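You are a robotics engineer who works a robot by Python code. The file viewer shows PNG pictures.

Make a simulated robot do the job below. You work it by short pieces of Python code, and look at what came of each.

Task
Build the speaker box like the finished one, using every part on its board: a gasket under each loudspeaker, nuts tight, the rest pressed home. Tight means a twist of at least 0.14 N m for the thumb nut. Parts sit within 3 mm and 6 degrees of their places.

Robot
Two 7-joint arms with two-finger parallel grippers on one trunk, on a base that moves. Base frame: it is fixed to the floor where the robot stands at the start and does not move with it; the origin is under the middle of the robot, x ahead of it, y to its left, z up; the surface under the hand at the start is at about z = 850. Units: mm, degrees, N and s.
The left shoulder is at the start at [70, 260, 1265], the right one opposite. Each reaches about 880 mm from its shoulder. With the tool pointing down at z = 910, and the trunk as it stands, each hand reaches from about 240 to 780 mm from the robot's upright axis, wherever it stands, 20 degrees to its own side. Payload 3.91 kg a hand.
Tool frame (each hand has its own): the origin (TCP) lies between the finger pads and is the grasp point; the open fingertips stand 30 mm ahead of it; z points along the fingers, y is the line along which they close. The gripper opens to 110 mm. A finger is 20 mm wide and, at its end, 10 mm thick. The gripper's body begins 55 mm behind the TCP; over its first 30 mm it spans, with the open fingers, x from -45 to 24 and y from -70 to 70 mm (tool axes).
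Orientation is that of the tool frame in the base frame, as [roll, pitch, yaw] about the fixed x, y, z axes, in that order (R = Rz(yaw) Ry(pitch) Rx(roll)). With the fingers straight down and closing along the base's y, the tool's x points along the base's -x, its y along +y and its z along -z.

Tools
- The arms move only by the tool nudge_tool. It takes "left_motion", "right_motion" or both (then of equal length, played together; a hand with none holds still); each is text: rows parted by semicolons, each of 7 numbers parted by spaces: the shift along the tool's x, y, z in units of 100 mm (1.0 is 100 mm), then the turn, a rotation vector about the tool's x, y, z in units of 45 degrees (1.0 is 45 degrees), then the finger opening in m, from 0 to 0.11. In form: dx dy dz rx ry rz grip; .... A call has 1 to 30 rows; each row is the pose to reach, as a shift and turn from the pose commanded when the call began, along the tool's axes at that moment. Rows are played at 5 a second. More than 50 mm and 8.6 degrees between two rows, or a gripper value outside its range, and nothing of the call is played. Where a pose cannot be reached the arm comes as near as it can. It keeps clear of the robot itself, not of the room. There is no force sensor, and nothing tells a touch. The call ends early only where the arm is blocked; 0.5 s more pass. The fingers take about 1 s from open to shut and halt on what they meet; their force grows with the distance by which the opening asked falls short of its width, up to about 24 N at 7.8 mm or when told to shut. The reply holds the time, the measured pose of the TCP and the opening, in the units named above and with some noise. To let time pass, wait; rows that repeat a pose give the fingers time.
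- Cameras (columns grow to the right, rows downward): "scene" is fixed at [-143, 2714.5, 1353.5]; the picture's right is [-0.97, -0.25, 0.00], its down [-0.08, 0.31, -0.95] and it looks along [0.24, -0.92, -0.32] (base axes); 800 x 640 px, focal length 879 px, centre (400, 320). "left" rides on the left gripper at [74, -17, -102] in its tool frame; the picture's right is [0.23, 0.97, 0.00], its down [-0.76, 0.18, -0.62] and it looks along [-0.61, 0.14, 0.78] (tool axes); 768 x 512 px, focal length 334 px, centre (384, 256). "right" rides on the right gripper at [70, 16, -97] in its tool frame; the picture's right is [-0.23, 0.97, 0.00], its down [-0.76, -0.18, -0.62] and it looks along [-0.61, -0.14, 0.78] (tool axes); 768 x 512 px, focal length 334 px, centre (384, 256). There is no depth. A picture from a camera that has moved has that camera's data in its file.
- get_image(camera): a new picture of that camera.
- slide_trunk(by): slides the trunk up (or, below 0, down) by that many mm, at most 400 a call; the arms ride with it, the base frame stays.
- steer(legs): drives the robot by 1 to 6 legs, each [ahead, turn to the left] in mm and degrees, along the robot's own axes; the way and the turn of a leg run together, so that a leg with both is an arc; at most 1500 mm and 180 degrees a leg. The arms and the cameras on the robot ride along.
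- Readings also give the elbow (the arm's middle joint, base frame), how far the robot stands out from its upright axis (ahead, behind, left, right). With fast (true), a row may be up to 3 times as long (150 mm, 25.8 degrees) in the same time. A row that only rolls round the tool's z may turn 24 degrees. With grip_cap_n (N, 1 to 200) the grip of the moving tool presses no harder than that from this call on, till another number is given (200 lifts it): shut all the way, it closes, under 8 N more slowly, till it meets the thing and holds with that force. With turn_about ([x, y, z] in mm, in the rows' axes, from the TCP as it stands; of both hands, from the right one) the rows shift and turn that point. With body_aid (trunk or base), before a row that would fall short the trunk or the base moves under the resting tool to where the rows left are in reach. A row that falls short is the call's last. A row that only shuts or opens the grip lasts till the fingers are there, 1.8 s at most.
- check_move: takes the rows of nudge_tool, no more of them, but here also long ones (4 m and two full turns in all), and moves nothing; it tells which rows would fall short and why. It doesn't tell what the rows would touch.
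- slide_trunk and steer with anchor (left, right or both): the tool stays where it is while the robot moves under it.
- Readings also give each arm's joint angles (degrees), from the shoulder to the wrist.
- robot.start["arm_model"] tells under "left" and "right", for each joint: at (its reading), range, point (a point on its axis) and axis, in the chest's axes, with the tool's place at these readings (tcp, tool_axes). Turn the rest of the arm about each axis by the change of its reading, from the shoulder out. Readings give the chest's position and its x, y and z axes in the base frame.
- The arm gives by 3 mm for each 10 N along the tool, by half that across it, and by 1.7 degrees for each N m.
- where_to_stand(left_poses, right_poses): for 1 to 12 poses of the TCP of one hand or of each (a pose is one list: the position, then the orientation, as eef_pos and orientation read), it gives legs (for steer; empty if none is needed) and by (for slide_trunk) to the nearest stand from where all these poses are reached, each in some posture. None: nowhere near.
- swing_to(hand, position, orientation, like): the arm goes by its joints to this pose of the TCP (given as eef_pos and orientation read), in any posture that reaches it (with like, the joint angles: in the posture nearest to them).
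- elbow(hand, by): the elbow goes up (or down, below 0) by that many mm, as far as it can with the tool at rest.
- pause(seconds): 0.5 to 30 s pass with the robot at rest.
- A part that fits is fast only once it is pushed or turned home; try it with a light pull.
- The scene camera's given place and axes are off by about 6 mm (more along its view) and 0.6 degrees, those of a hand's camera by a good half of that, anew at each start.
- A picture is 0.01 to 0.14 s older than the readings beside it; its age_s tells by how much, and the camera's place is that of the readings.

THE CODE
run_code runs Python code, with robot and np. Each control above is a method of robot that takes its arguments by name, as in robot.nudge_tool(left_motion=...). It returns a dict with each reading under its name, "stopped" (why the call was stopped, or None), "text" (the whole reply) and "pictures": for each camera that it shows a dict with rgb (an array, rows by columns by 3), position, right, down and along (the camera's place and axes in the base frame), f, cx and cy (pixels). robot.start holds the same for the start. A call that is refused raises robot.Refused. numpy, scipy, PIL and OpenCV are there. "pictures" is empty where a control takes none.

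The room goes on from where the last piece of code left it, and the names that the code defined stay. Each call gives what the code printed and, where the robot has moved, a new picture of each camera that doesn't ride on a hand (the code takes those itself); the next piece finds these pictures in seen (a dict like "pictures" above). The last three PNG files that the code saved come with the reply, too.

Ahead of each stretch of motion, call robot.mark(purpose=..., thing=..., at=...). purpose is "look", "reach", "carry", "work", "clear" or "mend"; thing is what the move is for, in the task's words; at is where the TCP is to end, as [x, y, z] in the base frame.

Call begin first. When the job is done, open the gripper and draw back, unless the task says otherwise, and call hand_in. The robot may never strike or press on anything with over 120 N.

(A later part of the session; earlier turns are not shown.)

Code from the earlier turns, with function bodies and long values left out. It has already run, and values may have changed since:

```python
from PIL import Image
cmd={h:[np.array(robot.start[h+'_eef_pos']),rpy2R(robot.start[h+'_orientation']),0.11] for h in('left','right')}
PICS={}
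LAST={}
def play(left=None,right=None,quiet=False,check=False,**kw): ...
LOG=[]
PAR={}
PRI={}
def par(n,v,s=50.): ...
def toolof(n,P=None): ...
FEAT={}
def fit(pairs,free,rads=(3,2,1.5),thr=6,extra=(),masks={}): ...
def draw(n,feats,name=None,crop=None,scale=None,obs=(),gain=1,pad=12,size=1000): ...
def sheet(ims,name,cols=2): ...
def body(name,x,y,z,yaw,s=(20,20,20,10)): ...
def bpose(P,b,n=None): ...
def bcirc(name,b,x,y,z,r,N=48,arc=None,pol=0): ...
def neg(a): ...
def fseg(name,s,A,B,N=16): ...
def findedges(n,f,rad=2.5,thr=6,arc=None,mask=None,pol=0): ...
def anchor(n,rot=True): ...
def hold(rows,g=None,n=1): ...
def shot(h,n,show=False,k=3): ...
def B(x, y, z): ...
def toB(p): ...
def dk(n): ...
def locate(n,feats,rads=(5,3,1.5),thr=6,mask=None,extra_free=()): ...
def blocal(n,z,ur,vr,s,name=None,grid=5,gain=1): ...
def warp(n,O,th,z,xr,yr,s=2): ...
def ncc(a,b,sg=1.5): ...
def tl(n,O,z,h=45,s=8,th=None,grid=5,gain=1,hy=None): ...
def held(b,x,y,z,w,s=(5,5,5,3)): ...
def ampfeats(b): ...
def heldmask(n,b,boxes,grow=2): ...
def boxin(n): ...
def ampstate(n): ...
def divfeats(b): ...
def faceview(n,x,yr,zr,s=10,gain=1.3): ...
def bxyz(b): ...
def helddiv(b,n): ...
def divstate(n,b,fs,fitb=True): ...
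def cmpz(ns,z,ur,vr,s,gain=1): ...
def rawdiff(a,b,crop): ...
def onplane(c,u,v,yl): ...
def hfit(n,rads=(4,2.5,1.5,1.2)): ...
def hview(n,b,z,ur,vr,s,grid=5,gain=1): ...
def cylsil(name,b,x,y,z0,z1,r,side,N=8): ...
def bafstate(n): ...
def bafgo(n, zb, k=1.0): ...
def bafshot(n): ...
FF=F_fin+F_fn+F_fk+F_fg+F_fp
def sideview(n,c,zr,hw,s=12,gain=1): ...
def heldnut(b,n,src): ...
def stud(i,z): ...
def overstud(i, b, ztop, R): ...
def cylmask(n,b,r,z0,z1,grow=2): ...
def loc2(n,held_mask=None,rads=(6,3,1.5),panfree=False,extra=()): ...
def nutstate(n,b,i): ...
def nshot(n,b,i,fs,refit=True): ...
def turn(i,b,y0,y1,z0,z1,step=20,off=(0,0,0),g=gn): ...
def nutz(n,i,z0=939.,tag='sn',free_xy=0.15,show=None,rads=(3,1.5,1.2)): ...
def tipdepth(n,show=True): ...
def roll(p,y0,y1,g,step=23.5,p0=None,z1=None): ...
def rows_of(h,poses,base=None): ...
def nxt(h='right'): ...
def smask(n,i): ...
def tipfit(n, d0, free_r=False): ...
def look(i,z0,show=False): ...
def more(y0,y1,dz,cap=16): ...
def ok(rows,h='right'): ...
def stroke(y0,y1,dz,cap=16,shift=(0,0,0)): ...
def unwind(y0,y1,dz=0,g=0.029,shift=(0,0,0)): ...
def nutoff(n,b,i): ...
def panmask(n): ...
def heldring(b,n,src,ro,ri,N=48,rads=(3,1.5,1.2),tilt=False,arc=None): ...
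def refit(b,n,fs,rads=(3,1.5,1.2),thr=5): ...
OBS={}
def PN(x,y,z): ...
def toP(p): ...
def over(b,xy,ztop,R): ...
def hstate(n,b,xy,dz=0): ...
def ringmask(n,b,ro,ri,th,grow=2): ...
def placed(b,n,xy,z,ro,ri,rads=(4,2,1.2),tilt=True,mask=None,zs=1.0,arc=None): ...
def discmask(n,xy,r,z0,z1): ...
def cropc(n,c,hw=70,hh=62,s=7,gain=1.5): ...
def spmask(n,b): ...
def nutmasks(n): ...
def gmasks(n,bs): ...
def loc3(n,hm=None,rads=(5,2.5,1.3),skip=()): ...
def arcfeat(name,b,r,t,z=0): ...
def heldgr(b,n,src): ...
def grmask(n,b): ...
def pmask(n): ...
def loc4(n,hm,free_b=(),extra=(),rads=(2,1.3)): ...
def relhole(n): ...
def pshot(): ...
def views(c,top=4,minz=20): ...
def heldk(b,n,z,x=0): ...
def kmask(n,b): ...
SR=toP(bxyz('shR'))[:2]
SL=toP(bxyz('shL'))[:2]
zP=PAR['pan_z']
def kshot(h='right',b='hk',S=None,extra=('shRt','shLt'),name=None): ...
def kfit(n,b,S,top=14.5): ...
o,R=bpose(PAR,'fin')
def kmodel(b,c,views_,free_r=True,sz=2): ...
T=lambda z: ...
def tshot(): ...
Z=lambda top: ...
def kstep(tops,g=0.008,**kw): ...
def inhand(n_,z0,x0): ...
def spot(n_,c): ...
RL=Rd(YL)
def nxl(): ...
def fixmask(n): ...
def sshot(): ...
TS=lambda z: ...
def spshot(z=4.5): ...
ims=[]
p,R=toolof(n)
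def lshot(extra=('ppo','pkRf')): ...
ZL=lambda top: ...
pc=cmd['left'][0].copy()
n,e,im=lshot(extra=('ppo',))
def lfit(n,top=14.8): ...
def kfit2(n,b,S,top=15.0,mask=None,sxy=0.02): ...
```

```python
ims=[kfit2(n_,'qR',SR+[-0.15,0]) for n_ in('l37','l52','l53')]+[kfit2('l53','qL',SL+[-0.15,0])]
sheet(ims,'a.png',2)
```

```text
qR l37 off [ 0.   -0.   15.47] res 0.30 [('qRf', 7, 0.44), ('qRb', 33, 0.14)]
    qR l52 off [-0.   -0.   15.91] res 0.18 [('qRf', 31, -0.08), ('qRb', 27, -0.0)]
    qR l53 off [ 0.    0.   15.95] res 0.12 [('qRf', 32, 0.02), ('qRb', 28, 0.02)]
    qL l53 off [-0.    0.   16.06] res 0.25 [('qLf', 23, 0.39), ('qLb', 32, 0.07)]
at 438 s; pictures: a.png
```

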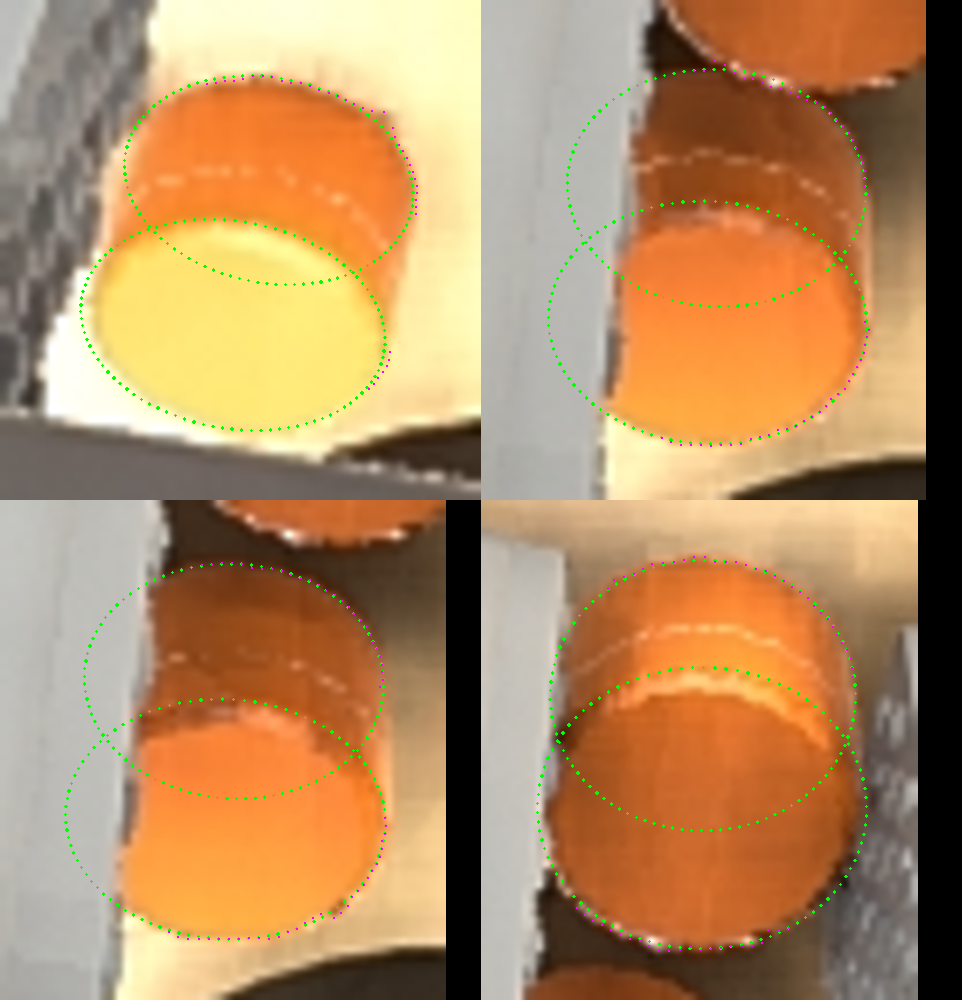

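```python
n2=nxt(); shot('right',n2,k=5)
Image.fromarray(PICS[n2]['rgb']).resize((1536,1024),Image.BICUBIC).save('a.png')
cropc(n2,PN(-27,0,zP+8),60,45,9,1.2).save('b.png')
```

```text
at 438 s; pictures: a.png, b.png
```

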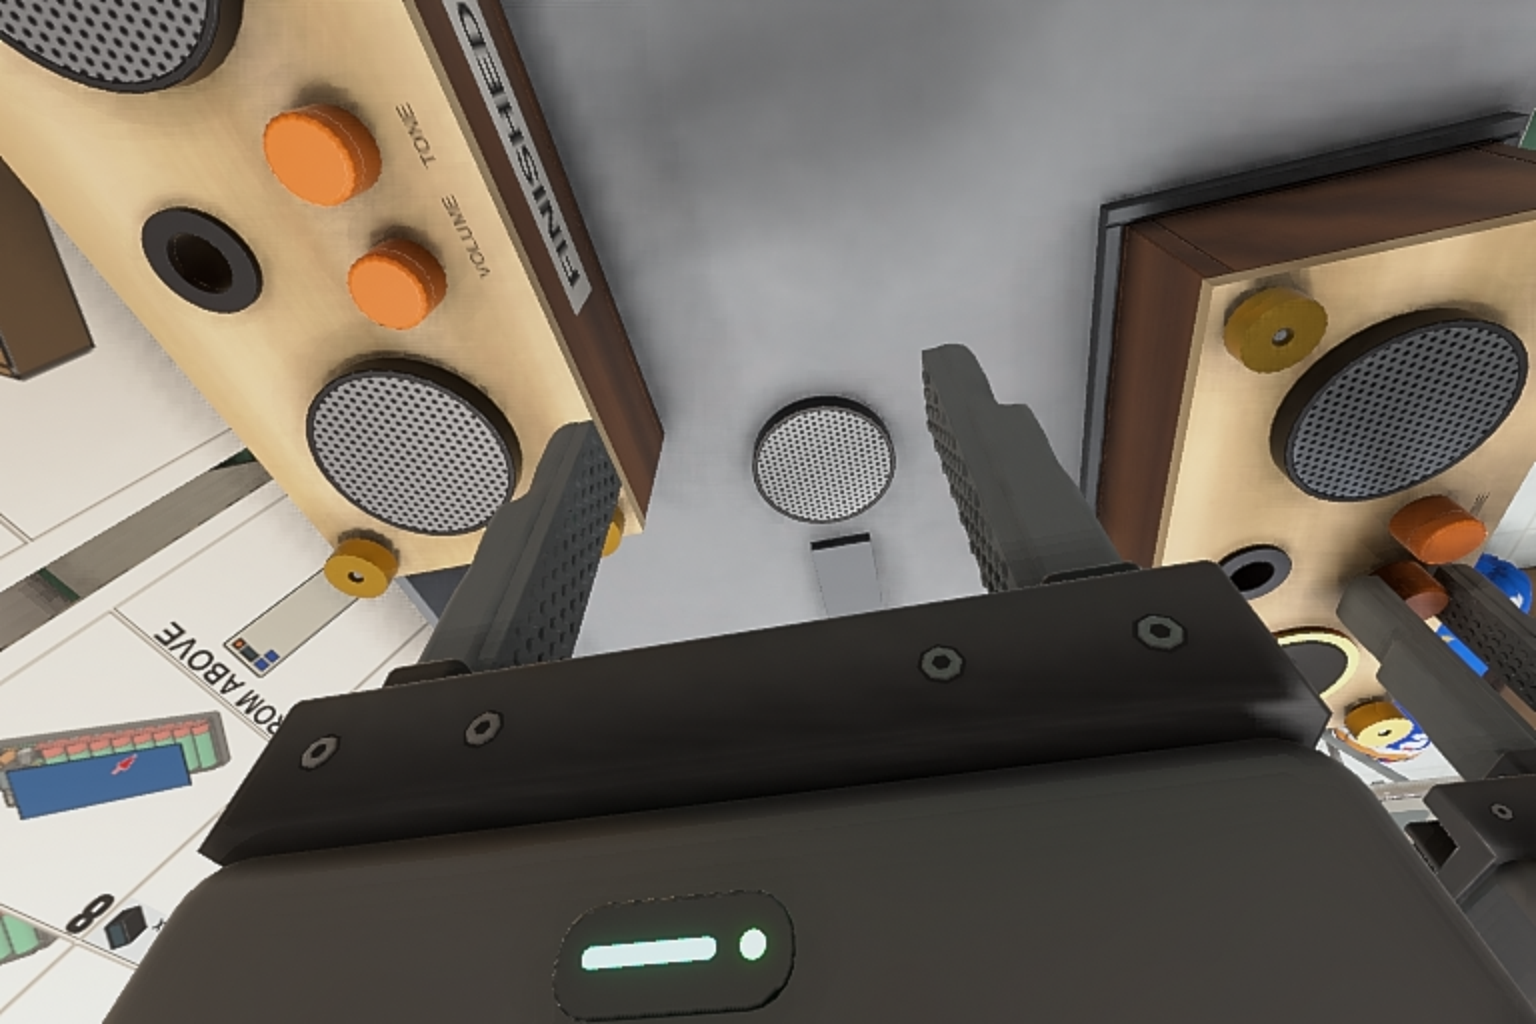

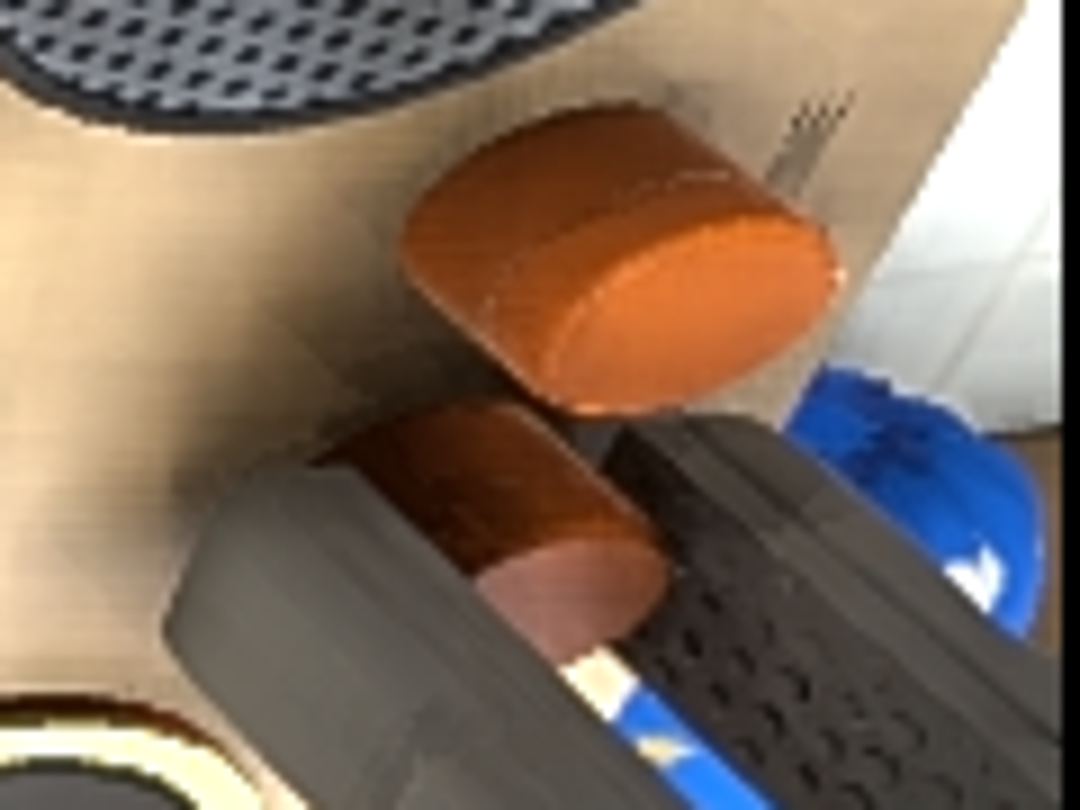

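```python
hm=np.zeros((512,768),bool); hm[275:,665:]=True
loc4(n2,hm|discmask(n2,SR,10.5,zP,zP+16),extra=['ppo'])
ims=[draw(n2,[o_['f'] for o_ in OBS[n2] if o_['f'] not in('grLo','grLb')],obs=OBS[n2],size=1000)]; ims[0].save('a.png')
ims=[kfit2(n2,'qR',SR+[-0.15,-0.2]),kfit2(n2,'qL',SL+[-0.15,-0.2])]
d_mine=[PAR[k_] for k_ in dk(n2)]
FF=['fine0','fine1','fine2','fine3','fn0o','fn0i','fn1o','fn1i','fn2o','fn2i','fn3o','fn3i','fg1','fg-1','fpo','fpi']
obs=locate(n2,FF,rads=(4,2,1.3))
o,R=bpose(PAR,'fin')
for s_,nm in((1,'FV'),(-1,'FT')):
    b=nm; body(b,*(o+R@[-27.3,15.95*s_,15]),0,s=(2,2,2,1))
    fs=[bcirc(b+'f',b,0,0,-0.5,'k_r',96,'far'),bcirc(b+'b',b,0,0,'-k_h','k_r',96,'near')]
    o4,sd=fit([(n_,f) for n_ in(n2,'r3') for f in fs],[b+'_x',b+'_y',b+'_z'],rads=(3,2,1.3),thr=4)
    print(nm,'rel fin',np.round(R.T@(bxyz(nm)-o),2),'res %.2f'%np.median(np.abs(np.concatenate([o_['r'] for o_ in o4]))))
    ims.append(draw(n2,fs,obs=o4,size=500,pad=8))
sheet(ims,'b.png',2)
```

```text
r160 d [-1.31  0.11  0.39 -0.1  -0.15 -0.04] sd [0.16 0.15 0.15] res 0.12 | pan-local [ 185.2  -134.22] z 1006.05 yaw 81.53 tilt [ 0.16 -0.31] | vs cmd [-0.06  0.02  1.05]
  -> [ 185.25 -134.21] z 1006.02 []
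    qR r160 off [ 0.    0.   14.96] res 0.28 [('qRf', 37, 0.44), ('qRb', 36, 0.14)]
Traceback (most recent call last):
  File "code242", line 4, in <module>
    ims=[kfit2(n2,'qR',SR+[-0.15,-0.2]),kfit2(n2,'qL',SL+[-0.15,-0.2])]
                                        ~~~~~^^^^^^^^^^^^^^^^^^^^^^^^^
  File "code239", line 4, in kfit2
    o4,sd=fit([(n,f) for f in fs],[b+'_x',b+'_y',b+'_z'],rads=(3,2,1.3),thr=3,masks={n:mask}); print('   ',b,n,'off',np.round(toP(bxyz(b))-np.r_[S,0],2),'res %.2f'%np.median(np.abs(np.concatenate([o['r'] for o in o4]))),[(o['f'],len(o['r']),round(float(np.median(o['r'])),2)) for o in o4]); return draw(n,fs,obs=o4,size=500,pad=8,gain=1.0)
                                                                                                                                                                                     ~~~~~~~~~~~~~~^^^^^^^^^^^^^^^^^^^^^^
ValueError: need at least one array to concatenate
at 438 s; pictures: a.png
```

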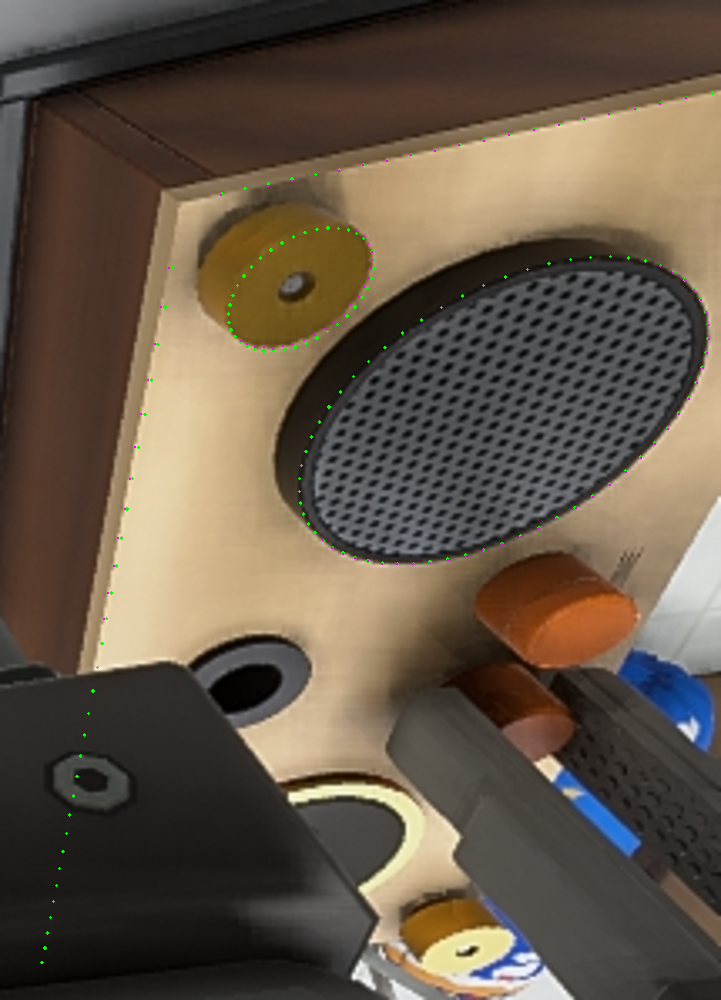

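```python
def kfit3(n,b,S,top=15.0,mask=None):
    s=PN(S[0],S[1],zP+top); body(b,*s,0,s=(0.02,0.02,3,1))
    fs=[bcirc(b+'f',b,0,0,-0.5,'k_r',96,'far'),bcirc(b+'b',b,0,0,'-k_h','k_r',96,'near')]
    for f in fs: FEAT[f]['nomask']=True
    o4,sd=fit([(n,f) for f in fs],[b+'_x',b+'_y',b+'_z'],rads=(2,1.5,1.3),thr=3,masks={n:mask}); print('   ',b,n,'off',np.round(toP(bxyz(b))-np.r_[S,0],2),[(o['f'],len(o['r']),round(float(np.median(o['r'])),2)) for o in o4]); return draw(n,fs,obs=o4,size=500,pad=8,gain=1.8)
ims=[kfit3(n2,'qR',SR+[-0.15,-0.2]),kfit3(n2,'qL',SL+[-0.15,-0.2])]
d_mine=[PAR[k_] for k_ in dk(n2)]
FF=['fine0','fine1','fine2','fine3','fn0o','fn0i','fn1o','fn1i','fn2o','fn2i','fn3o','fn3i','fg1','fg-1','fpo','fpi']
obs=locate(n2,FF,rads=(4,2,1.3))
o,R=bpose(PAR,'fin')
for s_,nm in((1,'FV'),(-1,'FT')):
    b=nm; body(b,*(o+R@[-27.3,15.95*s_,15]),0,s=(2,2,2,1))
    fs=[bcirc(b+'f',b,0,0,-0.5,'k_r',96,'far'),bcirc(b+'b',b,0,0,'-k_h','k_r',96,'near')]
    o4,sd=fit([(n_,f) for n_ in(n2,'r3') for f in fs],[b+'_x',b+'_y',b+'_z'],rads=(3,2,1.3),thr=4)
    print(nm,'rel fin',np.round(R.T@(bxyz(nm)-o),2),'res %.2f'%np.median(np.abs(np.concatenate([o_['r'] for o_ in o4]))))
    ims.append(draw(n2,fs,obs=o4,size=500,pad=8))
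sheet(ims,'b.png',2)
```

```text
qR r160 off [ 0.  0. 15.] [('qRf', 49, 0.37), ('qRb', 48, 0.18)]
    qL r160 off [-0.  -0.  15.4] [('qLf', 27, 0.03), ('qLb', 33, 0.59)]
r160 d [-0.56 -0.01 -0.28  0.17  0.01  0.01] sd [0.1  0.18 0.23 0.05 0.07 0.05] res 0.21 | box-local [ 185.69 -135.   1005.38] yaw 90.02 tilt [-0.   -0.04] | vs cmd [ 0.68 -0.1   0.38]
FV rel fin [-27.07  15.96  15.31] res 0.15
FT rel fin [-26.98 -16.01  15.08] res 0.15
at 438 s; pictures: b.png
```

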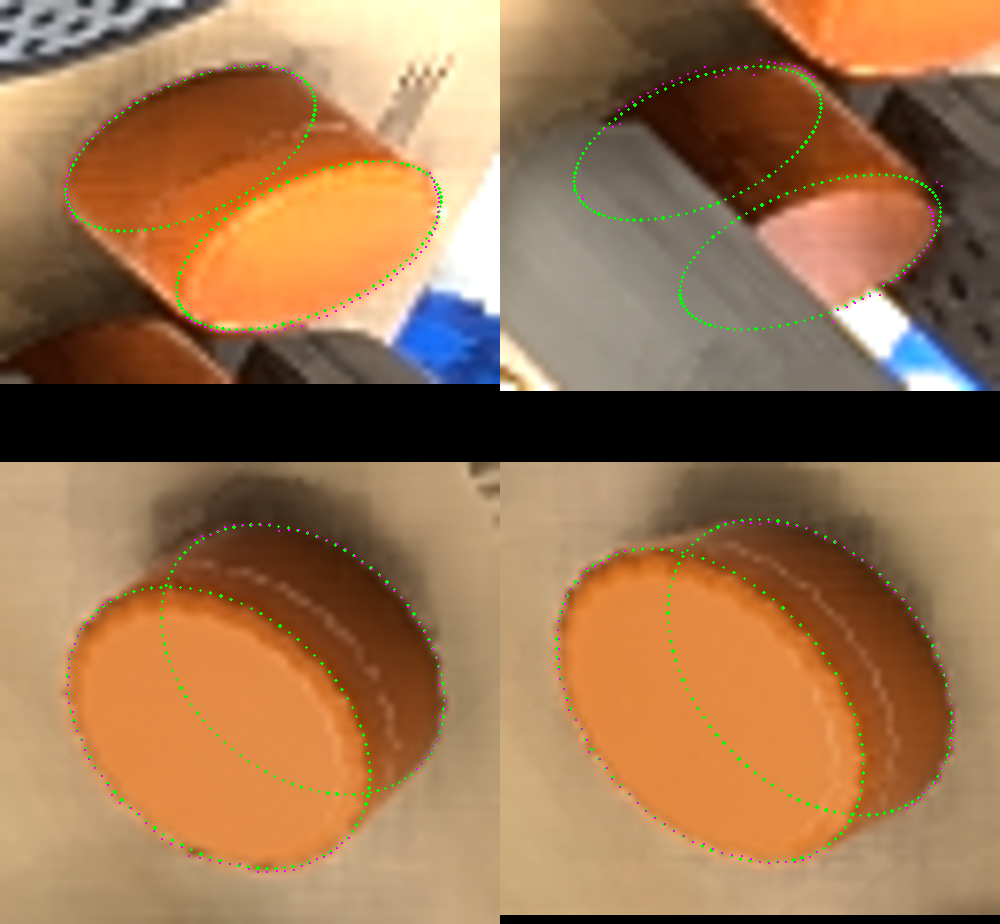

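```python
r=play(left=[(ZL(13.0),RL,0.008),(ZL(13.0),RL,0.0245),(ZL(14.2),RL,0.0245)],quiet=True)
def l2shot(top=16):
    n=nxl(); shot('left',n); loc4(n,discmask(n,SL,11,zP,zP+19),extra=['ppo']); im=kfit2(n,'qL',SL+[-0.15,0],top); kfit2(n,'qR',SR+[-0.15,0],15.9); print('   tips %.2f'%(toolof(n)[0][2]-31.1-zP),'grip',LAST['left_grip_width']); return n,im
n,i0=l2shot()
r=play(left=[(ZL(14.2),RL,0.012)],grip_cap_n=1)
n,i1=l2shot()
r=play(left=[(ZL(16.2),RL,0.012),(ZL(18.4),RL,0.012)])
n,i2=l2shot(17); sheet([i0,i1,i2],'b.png',3)
```

```text
l54 d [-0.22  0.15  0.62  0.03  0.1   0.01] sd [0.04 0.03 0.1 ] res 0.13 | pan-local [-27.47  15.71] z 961.20 yaw -98.86 tilt [-0.1   0.07] | vs cmd [-0.38 -1.13  0.46]
  -> [-27.55  15.68] z 961.02 []
    qL l54 off [-0.01  0.   16.26] res 0.35 [('qLf', 36, 0.2), ('qLb', 41, 0.35)]
    qR l54 off [-0.  0. 16.] res 0.17 [('qRf', 40, 0.04), ('qRb', 35, 0.09)]
   tips 4.78 grip 24.0
left t 440.7 pos [419.7  34.  960.3] err [ 0.3 -1.3 -0.4] rot err [ 0.11  0.08 -0.35] yaw -98.8 grip 19.8 q [97.7, -11.5, -108.2, 115.6, -69.1, -1.4, 104.8]
l55 d [-0.56  0.46  1.03  0.03  0.07  0.02] sd [0.04 0.03 0.1 ] res 0.12 | pan-local [-27.44  15.81] z 961.58 yaw -98.85 tilt [-0.14  0.1 ] | vs cmd [-0.33 -1.04  0.84]
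  -> [-27.52  15.78] z 961.39 []
    qL l55 off [-0.   0.  16.1] res 0.26 [('qLf', 24, 0.34), ('qLb', 31, 0.14)]
    qR l55 off [ 0.  0. 16.] res 0.14 [('qRf', 32, 0.04), ('qRb', 29, 0.11)]
   tips 5.15 grip 19.8
left t 441.6 pos [420.2  34.7 965.3] err [ 0.8 -0.6  0.4] rot err [ 0.11  0.08 -0.35] yaw -98.8 grip 19.9 q [98.2, -11.3, -107.7, 115.9, -69.2, -0.9, 104.9]
l56 d [-0.41  0.63  0.58 -0.02  0.03 -0.01] sd [0.05 0.03 0.1 ] res 0.13 | pan-local [-26.81  16.25] z 965.91 yaw -98.85 tilt [-0.13  0.08] | vs cmd [ 0.36 -0.7   0.97]
  -> [-26.89  16.21] z 965.70 []
    qL l56 off [ 0.    0.   19.21] res 0.30 [('qLf', 24, 0.07), ('qLb', 30, 0.35)]
    qR l56 off [ 0.01  0.   15.7 ] res 0.65 [('qRf', 32, 0.53), ('qRb', 27, 0.68)]
   tips 9.46 grip 19.9
at 442 s; pictures: scene, b.png
```

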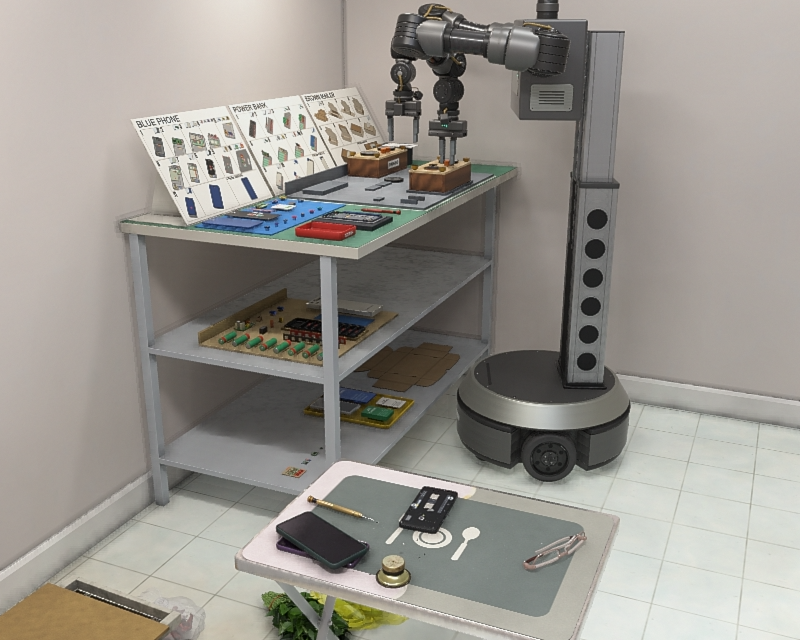

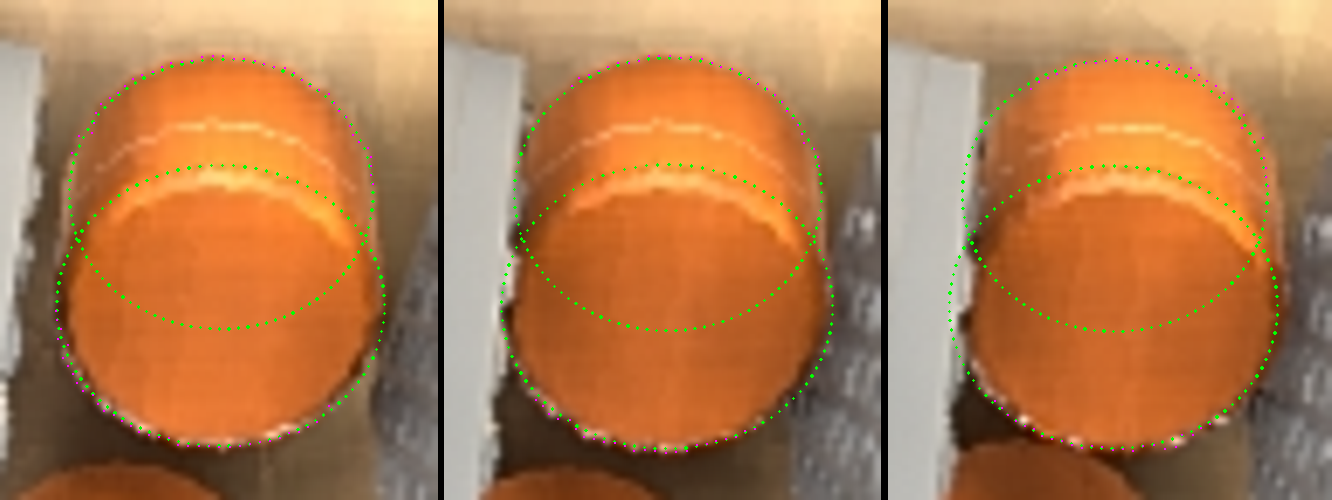

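```python
def kfree(n,b,S,top,sz=0.02):
    s=PN(S[0],S[1],zP+top); body(b,*s,0,s=(2,2,sz,1))
    fs=[bcirc(b+'f',b,0,0,-0.5,'k_r',96,'far'),bcirc(b+'b',b,0,0,'-k_h','k_r',96,'near')]
    o4,sd=fit([(n,f) for f in fs],[b+'_x',b+'_y',b+'_z'],rads=(3,2,1.3),thr=3); print('   ',b,n,'off',np.round(toP(bxyz(b))-np.r_[S,0],2),'res %.2f'%np.median(np.abs(np.concatenate([o['r'] for o in o4]))),[(o['f'],len(o['r']),round(float(np.median(o['r'])),2)) for o in o4]); return draw(n,fs,obs=o4,size=500,pad=8,gain=1.0)
for n_ in('l50','l51','l52','l53','l54','l55','l56'): kfree(n_,'qR',SR,15.1)
sheet([cropc(n_,PN(SR[0],SR[1],zP+8),30,32,8,1.2) for n_ in('l53','l55','l56')],'a.png',3)
n3=nxt(); shot('right',n3,k=5)
sheet([cropc(n_,PN(-27,0,zP+8),40,35,9,1.6) for n_ in(n2,n3)],'b.png')
a=PICS[n2]['rgb'].astype(float); b_=PICS[n3]['rgb'].astype(float)
Image.fromarray(np.clip(128+(b_-a)*3,0,255).astype(np.uint8)).crop((600,130,768,380)).resize((672,1000),Image.BICUBIC).save('c.png')
```

```text
qR l50 off [-0.28 -0.91 15.1 ] res 0.22 [('qRf', 28, 0.01), ('qRb', 13, 0.63)]
    qR l51 off [ 0.01 -0.73 15.1 ] res 0.24 [('qRf', 31, -0.07), ('qRb', 19, 0.21)]
    qR l52 off [-0.   -0.68 15.1 ] res 0.22 [('qRf', 32, -0.02), ('qRb', 28, 0.13)]
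    qR l53 off [ 0.06 -0.68 15.1 ] res 0.17 [('qRf', 33, 0.07), ('qRb', 28, 0.12)]
    qR l54 off [-0.01 -0.69 15.1 ] res 0.22 [('qRf', 40, 0.25), ('qRb', 35, 0.16)]
    qR l55 off [ 0.08 -0.69 15.1 ] res 0.19 [('qRf', 33, 0.17), ('qRb', 29, 0.13)]
    qR l56 off [ 0.46 -0.38 15.1 ] res 0.19 [('qRf', 33, 0.06), ('qRb', 28, 0.11)]
at 442 s; pictures: a.png, b.png, c.png
```

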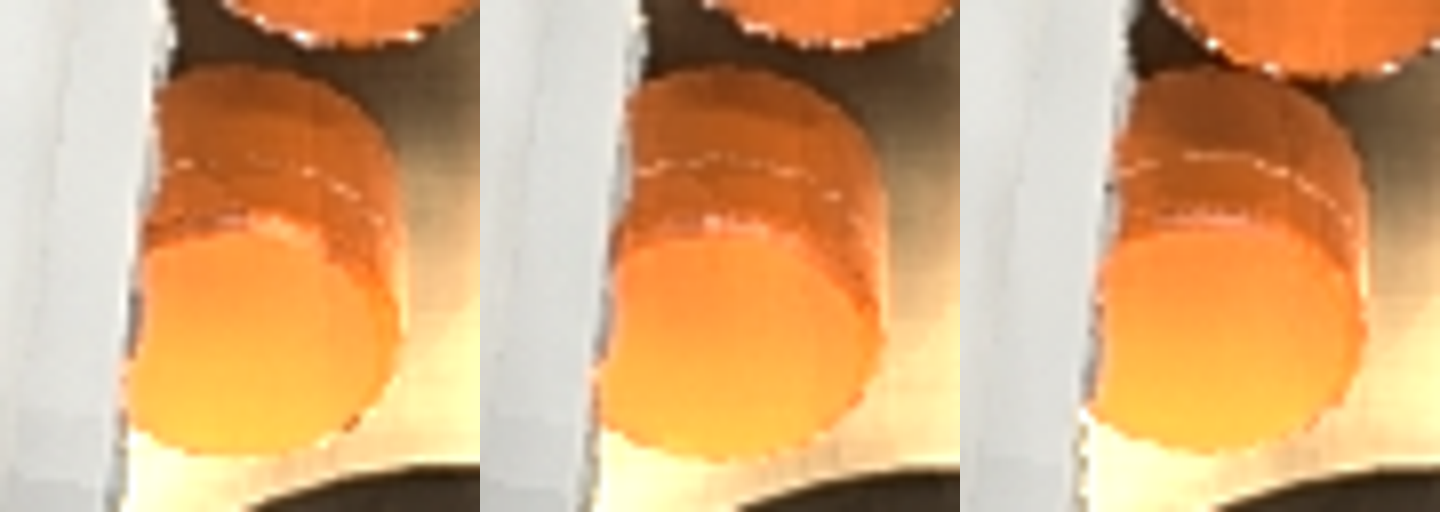

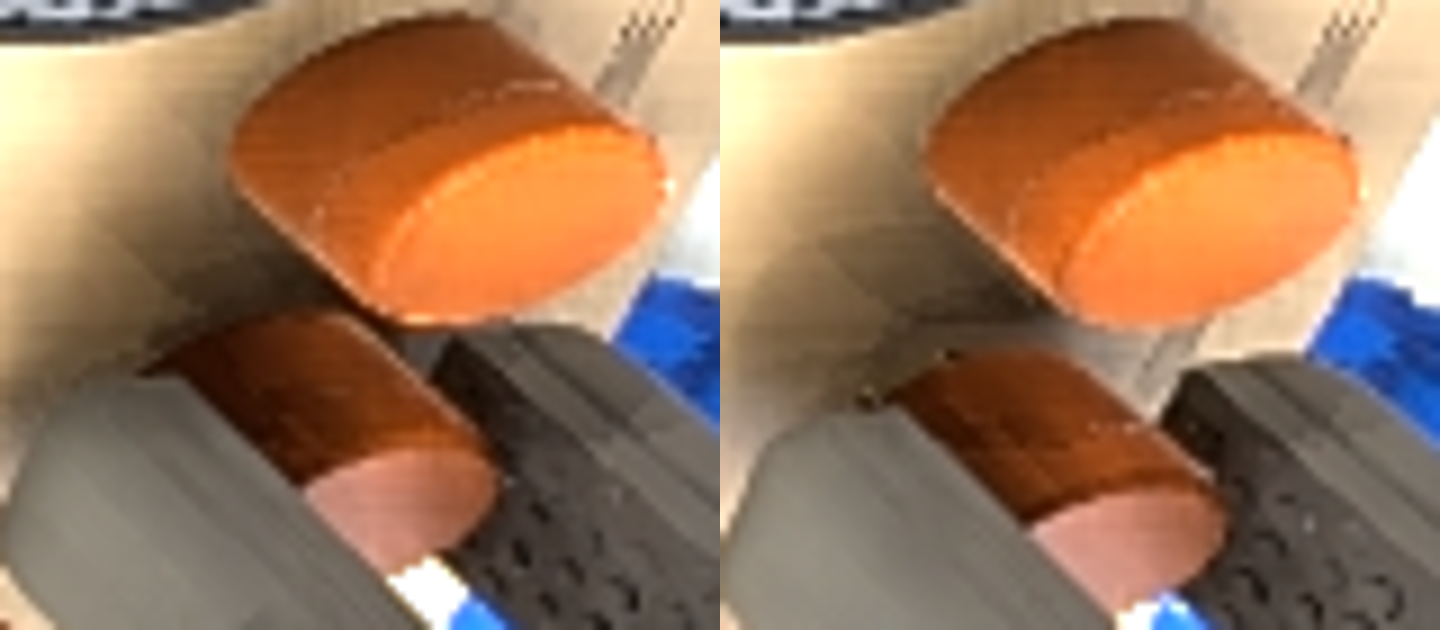

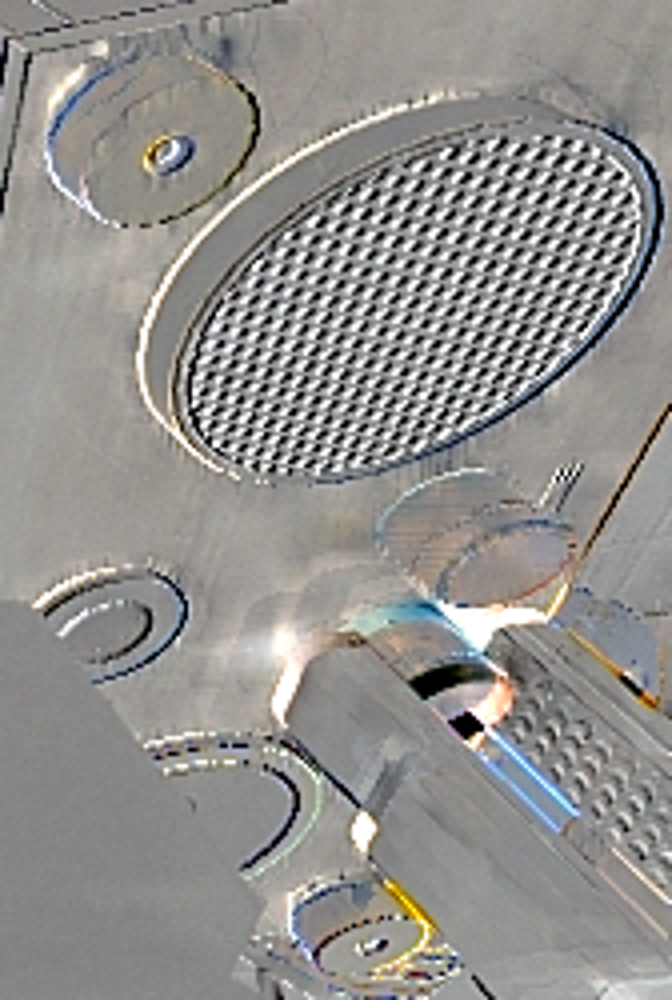

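```python
def inhandL(n_,z0,x0):
    held('hq',x0,0.12,z0,0,s=(0.01,0.4,3,1)); par('hq_rx',0,0.01); par('hq_ry',0,0.01)
    fs=[bcirc('hqf','hq',0,0,-0.5,'k_r',96,'far'),bcirc('hqb','hq',0,0,'-k_h','k_r',96,'near')]
    o4,sd=fit([(n_,'hqb')],['hq_x','hq_y','hq_z'],rads=(2.5,1.5,1.2),thr=3)
    return round(PAR['hq_z'],2),round(PAR['hq_y'],2)
for n_,x0 in(('l51',1.05),('l53',1.05),('l55',0.2),('l56',0.2)): print(n_,inhandL(n_,-21.3,x0))
HZ=21.4; PAR['hl_x']=0.2; PRI['hl_x']=(0.2,1); PAR['hl_z']=-21.4; PRI['hl_z']=(-21.4,0.3)
robot.mark(purpose='work',thing='knob',at=[float(v) for v in ZL(14.6)])
rows=[(cmd['left'][0],RL,0.008)]+[(ZL(t),RL,0.008) for t in (19.5,24,33,40,40,35,28.5,25.3)]
r=play(left=rows,grip_cap_n=200)
n,e,im=lshot(extra=('ppo',)); im.save('b.png'); _=kfree(n,'qR',SR,15.1)
```

```text
l51 (np.float64(-21.64), np.float64(0.21))
l53 (np.float64(-21.42), np.float64(0.21))
l55 (np.float64(-20.97), np.float64(0.19))
l56 (np.float64(-21.56), np.float64(0.23))
left t 444.1 pos [419.9  34.  970.2] err [ 0.5 -1.3 -1.6] rot err [ 0.11  0.08 -0.35] yaw -98.8 grip 19.4 q [98.7, -11.1, -106.8, 116.4, -69.8, -0.2, 105.4]
l57 d [-0.35  0.64  1.15 -0.04  0.06 -0.03] sd [0.05 0.04 0.11] res 0.12 | pan-local [-27.46  16.43] z 971.88 yaw -98.86 tilt [-0.14  0.07] | vs cmd [-0.25 -0.43  0.04]
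  -> [-27.55  16.37] z 971.65 []
   res 0.34 n=37 hl_x 0.15(0.22), hl_y 0.14(0.14), hl_z -21.14(0.27), hl_rx 0.10(0.48), hl_ry 0.70(0.93)
   hl off [-0.23  0.53] top above panel 25.37 tilt [-0.15 -0.82]
    qR l57 off [ 0.24 -0.28 15.1 ] res 0.22 [('qRf', 32, -0.0), ('qRb', 21, -0.09)]
at 444 s; pictures: scene, b.png
```

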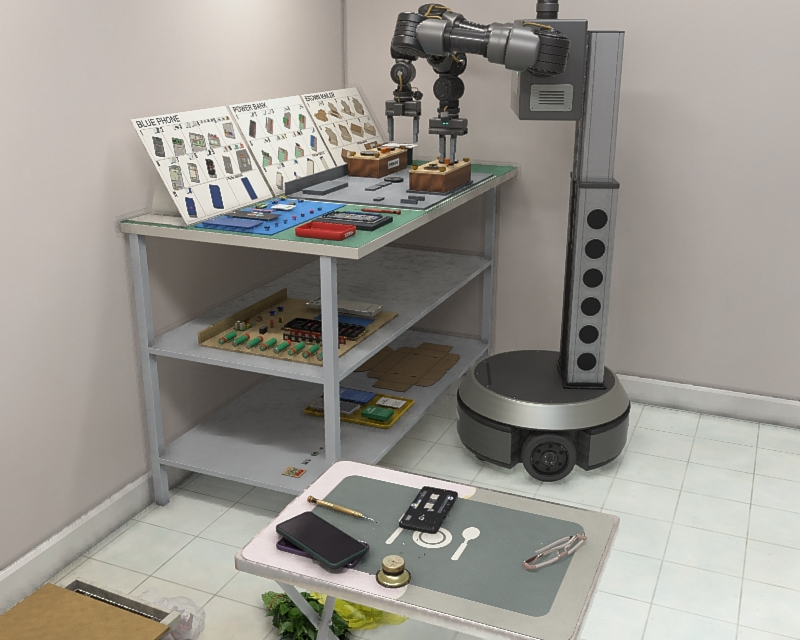

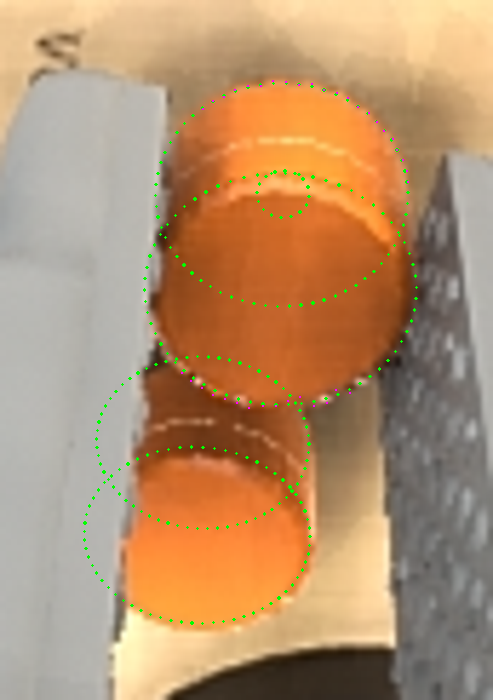

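```python
n4=nxt(); shot('right',n4,k=5)
hm=np.zeros((512,768),bool); hm[275:,665:]=True
for n_ in (n2,n3,n4):
    for k_ in dk(n_): PAR[k_]=0.0
    loc4(n_,hm|discmask(n_,SR,10.5,zP,zP+16),extra=['ppo'])
def tri(ns,S=SR,b='qR'):
    body(b,*PN(S[0],S[1],zP+15.1),0,s=(2,2,2,1)); par(b+'R',9.82,0.3)
    fs=[bcirc(b+'f',b,0,0,-0.5,b+'R',96,'far'),bcirc(b+'b',b,0,0,'-k_h',b+'R',96,'near')]
    o4,sd=fit([(n_,f) for n_ in ns for f in fs],[b+'_x',b+'_y',b+'_z',b+'R'],rads=(2,1.5,1.3),thr=3)
    print(ns,np.round(toP(bxyz(b))-np.r_[S,0],2),'R %.2f'%PAR[b+'R'],'res %.2f'%np.median(np.abs(np.concatenate([o['r'] for o in o4]))),np.round(list(sd.values()),2))
tri([n2,'l53']); tri([n3,'l56']); tri([n4,'l57']); tri(['r159','l53']); tri(['r150','l52'])
print([k for k in PAR if k.startswith('am') or k.startswith('ha')][:60])
```

```text
r160 d [-1.31  0.11  0.39 -0.1  -0.15 -0.04] sd [0.16 0.15 0.15] res 0.12 | pan-local [ 185.2  -134.22] z 1006.05 yaw 81.53 tilt [ 0.16 -0.31] | vs cmd [-0.06  0.02  1.05]
  -> [ 185.25 -134.21] z 1006.02 []
r161 d [-1.11 -0.23  1.26 -0.1  -0.11 -0.06] sd [0.16 0.15 0.16] res 0.12 | pan-local [ 185.8  -134.33] z 1005.74 yaw 81.53 tilt [ 0.12 -0.27] | vs cmd [ 0.52 -0.18  0.74]
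  -> [ 185.86 -134.33] z 1005.69 []
r162 d [-0.88 -0.24  1.1  -0.1  -0.15 -0.06] sd [0.16 0.15 0.16] res 0.14 | pan-local [ 185.98 -134.27] z 1005.52 yaw 81.53 tilt [ 0.1  -0.27] | vs cmd [ 0.7  -0.15  0.52]
  -> [ 186.04 -134.26] z 1005.48 []
['r160', 'l53'] [ 0.03 -0.51 15.29] R 9.87 res 0.24 [0.08 0.07 0.07 0.06]
['r161', 'l56'] [ 0.38 -0.21 15.28] R 9.91 res 0.23 [0.08 0.08 0.07 0.06]
['r162', 'l57'] [ 0.21 -0.1  15.13] R 9.91 res 0.21 [0.08 0.1  0.08 0.07]
['r159', 'l53'] [-0.17 -0.57 15.28] R 9.96 res 0.19 [0.11 0.08 0.1  0.09]
['r150', 'l52'] [-0.3  -0.57 15.18] R 10.03 res 0.25 [0.06 0.07 0.1  0.06]
['am_x', 'am_hx', 'am_hy', 'am_z', 'amp_x', 'amp_y', 'amp_z', 'amp_w', 'ha_x', 'ha_y', 'ha_z', 'ha_w']
at 444 s; pictures: none, as the robot has not moved
```

```python
for i in range(5,24):
    n_='l%d'%i
    if n_ in PICS:
        p,R=toolof(n_); print(n_,np.round(toB(p)[:2],1),'z %.1f'%p[2],'cmd z %.1f'%PICS[n_]['cmd'][0][2],'g',PICS[n_].get('gw'))
for i in range(4,22):
    n_='r%d'%i
    if n_ in PICS:
        p,R=toolof(n_); print(n_,np.round(toB(p)[:2],1),'z %.1f'%p[2],'cmd z %.1f'%PICS[n_]['cmd'][0][2],'g',PICS[n_].get('gw'))
print({k:round(PAR[k],2) for k in PAR if k.startswith('am') or k.startswith('ha')})
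```

```text
l5 [ 59.4 187. ] z 1000.2 cmd z 1000.0 g 63.1
l6 [-1.5 68.4] z 927.2 cmd z 927.0 g 63.1
l7 [ 0.2 69.5] z 904.2 cmd z 899.5 g 63.1
l8 [ 90.6 270.3] z 948.5 cmd z 950.0 g 60.0
l9 [ 89.8 270.9] z 901.8 cmd z 899.6 g 55.7
l10 [ 90.2 269.6] z 898.9 cmd z 900.1 g 42.9
l11 [-26.   -0.2] z 940.2 cmd z 943.0 g 42.9
l12 [-25.8  -0.2] z 931.9 cmd z 927.0 g 42.9
l13 [-25.3  -0.2] z 935.3 cmd z 935.5 g 43.9
l14 [-11.2 224.1] z 926.6 cmd z 924.7 g 21.0
l15 [ -9.5 225.9] z 925.1 cmd z 924.7 g 2.9
l16 [  0.7 -35. ] z 990.7 cmd z 990.0 g 2.9
l17 [  0.4 -38.2] z 980.7 cmd z 981.5 g 2.9
l18 [  0.2 -37.6] z 932.5 cmd z 927.5 g 2.9
l19 [  0.9 -38. ] z 935.9 cmd z 937.5 g 3.9
l20 [  1.  -37.2] z 932.1 cmd z 932.8 g 3.0
l21 [  1.3 -37.6] z 936.9 cmd z 937.5 g 4.1
l22 [ -8.2 281.7] z 922.2 cmd z 923.4 g 20.0
l23 [ -9.3 279.4] z 924.6 cmd z 924.4 g 3.1
r4 [ 180.8 -205.1] z 898.6 cmd z 898.0 g 62.9
r5 [  1.  -68.6] z 925.9 cmd z 926.0 g 62.9
r6 [ -0.8 -70.2] z 910.4 cmd z 902.5 g 62.9
r7 [ -0.3 -69.3] z 906.1 cmd z 903.0 g 62.9
r8 [  0.2 -68.7] z 907.8 cmd z 908.2 g 62.9
r9 [ -0.4 -68.9] z 910.5 cmd z 909.8 g 62.9
r10 [ -0.4 -69.6] z 906.1 cmd z 901.5 g 62.9
r11 [ -0.8 -69.3] z 911.8 cmd z 911.5 g 63.8
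r12 [ -0.8 -69.4] z 906.0 cmd z 895.5 g 63.1
r13 [ -0.4 -68.9] z 908.3 cmd z 908.5 g 63.8
r14 [  0.1 -71.1] z 904.5 cmd z 905.5 g 67.9
r15 [305.   -0.8] z 950.2 cmd z 950.0 g 72.0
r16 [308.5  -0.2] z 900.8 cmd z 900.5 g 70.3
r17 [308.3   0.1] z 900.9 cmd z 899.8 g 59.4
r18 [25.4  2. ] z 926.6 cmd z 925.0 g 59.4
r19 [24.  -0.5] z 908.8 cmd z 902.5 g 59.4
r20 [23.3 -0.5] z 910.2 cmd z 911.5 g 59.9
r21 [23.3 -0.5] z 907.1 cmd z 902.5 g 59.1
{'am_x': np.float64(-26.97), 'am_hx': np.float64(17.91), 'am_hy': np.float64(29.01), 'am_z': np.float64(-19.18), 'amp_x': np.float64(572.25), 'amp_y': np.float64(268.45), 'amp_z': np.float64(865.62), 'amp_w': np.float64(-8.39), 'ha_x': np.float64(-2.92), 'ha_y': np.float64(-0.9), 'ha_z': np.float64(-27.52), 'ha_w': np.float64(0.78)}
at 444 s; pictures: none, as the robot has not moved
```

```python
for h,t,c,p,er,g in LOG:
    if t<135: 
        b=toB(p)
        if abs(b[0])<60 and abs(b[1])<125 and p[2]<960: print(h[0],'t %.1f'%t,np.round(b[:2],1),'cmd z %.1f'%c[2],'z %.1f'%p[2],'d %.1f'%(p[2]-c[2]),'g',g)
print([(n_,PICS[n_].get('time')) for n_ in ('l12','l13','l18','l19','l20','l21','r19','r20','r21')], PICS['l12'].keys())
```

```text
r t 12.5 [  1.6 -68.9] cmd z 926.0 z 926.7 d 0.7 g 62.9
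r t 13.9 [ -0.3 -70.3] cmd z 902.5 z 910.8 d 8.3 g 62.9
r t 15.2 [  0.  -69.3] cmd z 903.0 z 905.4 d 2.4 g 62.9
r t 16.3 [  0.3 -69.6] cmd z 908.2 z 908.6 d 0.4 g 62.9
r t 16.8 [ -0.2 -69.7] cmd z 909.8 z 910.8 d 1.0 g 62.9
r t 18.3 [  0.2 -69.2] cmd z 901.5 z 905.2 d 3.7 g 62.9
r t 19.5 [ -0.9 -70. ] cmd z 911.5 z 911.9 d 0.4 g 63.8
r t 20.8 [  0.2 -70.3] cmd z 895.5 z 905.4 d 9.9 g 63.1
r t 21.5 [  0.2 -70.1] cmd z 905.5 z 905.6 d 0.1 g 63.1
r t 22.4 [  0.  -69.4] cmd z 908.5 z 908.5 d 0.0 g 63.8
r t 24.4 [ -0.6 -70. ] cmd z 905.5 z 904.6 d -0.9 g 67.9
l t 28.1 [-0.8 69.4] cmd z 927.0 z 926.9 d -0.1 g 63.1
l t 30.3 [ 0.4 68.9] cmd z 899.5 z 903.8 d 4.3 g 63.1
l t 31.3 [ 0.3 69.6] cmd z 903.8 z 902.1 d -1.7 g 67.8
r t 36.0 [25.7  0.8] cmd z 925.0 z 926.3 d 1.3 g 59.4
r t 37.3 [22.9 -1.8] cmd z 902.5 z 909.2 d 6.7 g 59.4
r t 38.5 [23.3 -1. ] cmd z 911.5 z 909.8 d -1.7 g 59.9
r t 39.8 [23.9 -1.1] cmd z 902.5 z 907.8 d 5.3 g 59.1
r t 40.6 [23.7 -0.4] cmd z 906.3 z 904.8 d -1.5 g 64.1
l t 45.1 [-25.4   0.3] cmd z 943.0 z 939.7 d -3.3 g 42.9
l t 46.3 [-27.1  -1.1] cmd z 927.0 z 931.4 d 4.4 g 42.9
l t 46.9 [-27.   -0.9] cmd z 931.8 z 931.4 d -0.4 g 42.9
l t 47.9 [-25.7  -0.4] cmd z 935.5 z 934.8 d -0.7 g 43.9
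l t 58.0 [ -0.4 -37. ] cmd z 927.5 z 932.7 d 5.2 g 2.9
l t 58.5 [ -0. -37.] cmd z 933.0 z 932.7 d -0.3 g 2.9
l t 59.6 [  0.4 -37.5] cmd z 937.5 z 936.2 d -1.3 g 3.9
l t 62.0 [  0.4 -36. ] cmd z 932.8 z 932.1 d -0.7 g 3.0
l t 63.4 [  1.3 -37.8] cmd z 937.5 z 937.9 d 0.4 g 4.1
l t 65.1 [  0.9 -38.2] cmd z 931.5 z 931.0 d -0.5 g 11.9
l t 75.5 [ 1.3 37. ] cmd z 927.0 z 932.3 d 5.3 g 3.1
l t 76.1 [ 0.2 37.7] cmd z 931.5 z 932.4 d 0.9 g 12.3
l t 88.4 [-0.2  0.1] cmd z 944.0 z 950.1 d 6.1 g 84.5
l t 89.1 [0.3 1.1] cmd z 948.5 z 949.1 d 0.6 g 95.5
[('l12', None), ('l13', None), ('l18', None), ('l19', None), ('l20', None), ('l21', None), ('r19', None), ('r20', None), ('r21', None)] dict_keys(['position', 'right', 'down', 'along', 'f', 'cx', 'cy', 'age_s', 'rgb', 'hand', 'tcp', 'Rt', 'grip', 'q', 'cmd', 'T0', 'name', 'gw', 'mask', 'flt'])
at 444 s; pictures: none, as the robot has not moved
```

```python
ims=[Image.fromarray(np.clip(PICS[n_]['rgb']*1.3,0,255).astype(np.uint8)).crop((200,90,570,330)).resize((740,480),Image.BICUBIC) for n_ in('r19','r20','r21','l11','l12','l13')]
sheet(ims,'a.png',2)
print([k for k in PAR if k.startswith('hb') or k.startswith('bat') or k.startswith('b_')], [f for f in FEAT if f.startswith('hb') or f.startswith('bat') or f.startswith('ha')])
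```

```text
['bat_x', 'bat_y', 'bat_z', 'bat_w', 'bat_hx', 'bat_hy', 'bat_h', 'hb_x', 'hb_y', 'hb_z', 'hb_w'] ['batt0', 'batt1', 'batt2', 'batt3', 'batb0', 'batb1', 'batb2', 'batb3', 'hbt0', 'hbt1', 'hbt2', 'hbt3', 'hbb0', 'hbb1', 'hbb2', 'hbb3', 'hab0', 'hab1', 'hab2', 'hab3', 'hap10', 'hap11', 'hap12', 'hap13', 'hap20', 'hap21', 'hap22', 'hap23']
at 444 s; pictures: a.png
```

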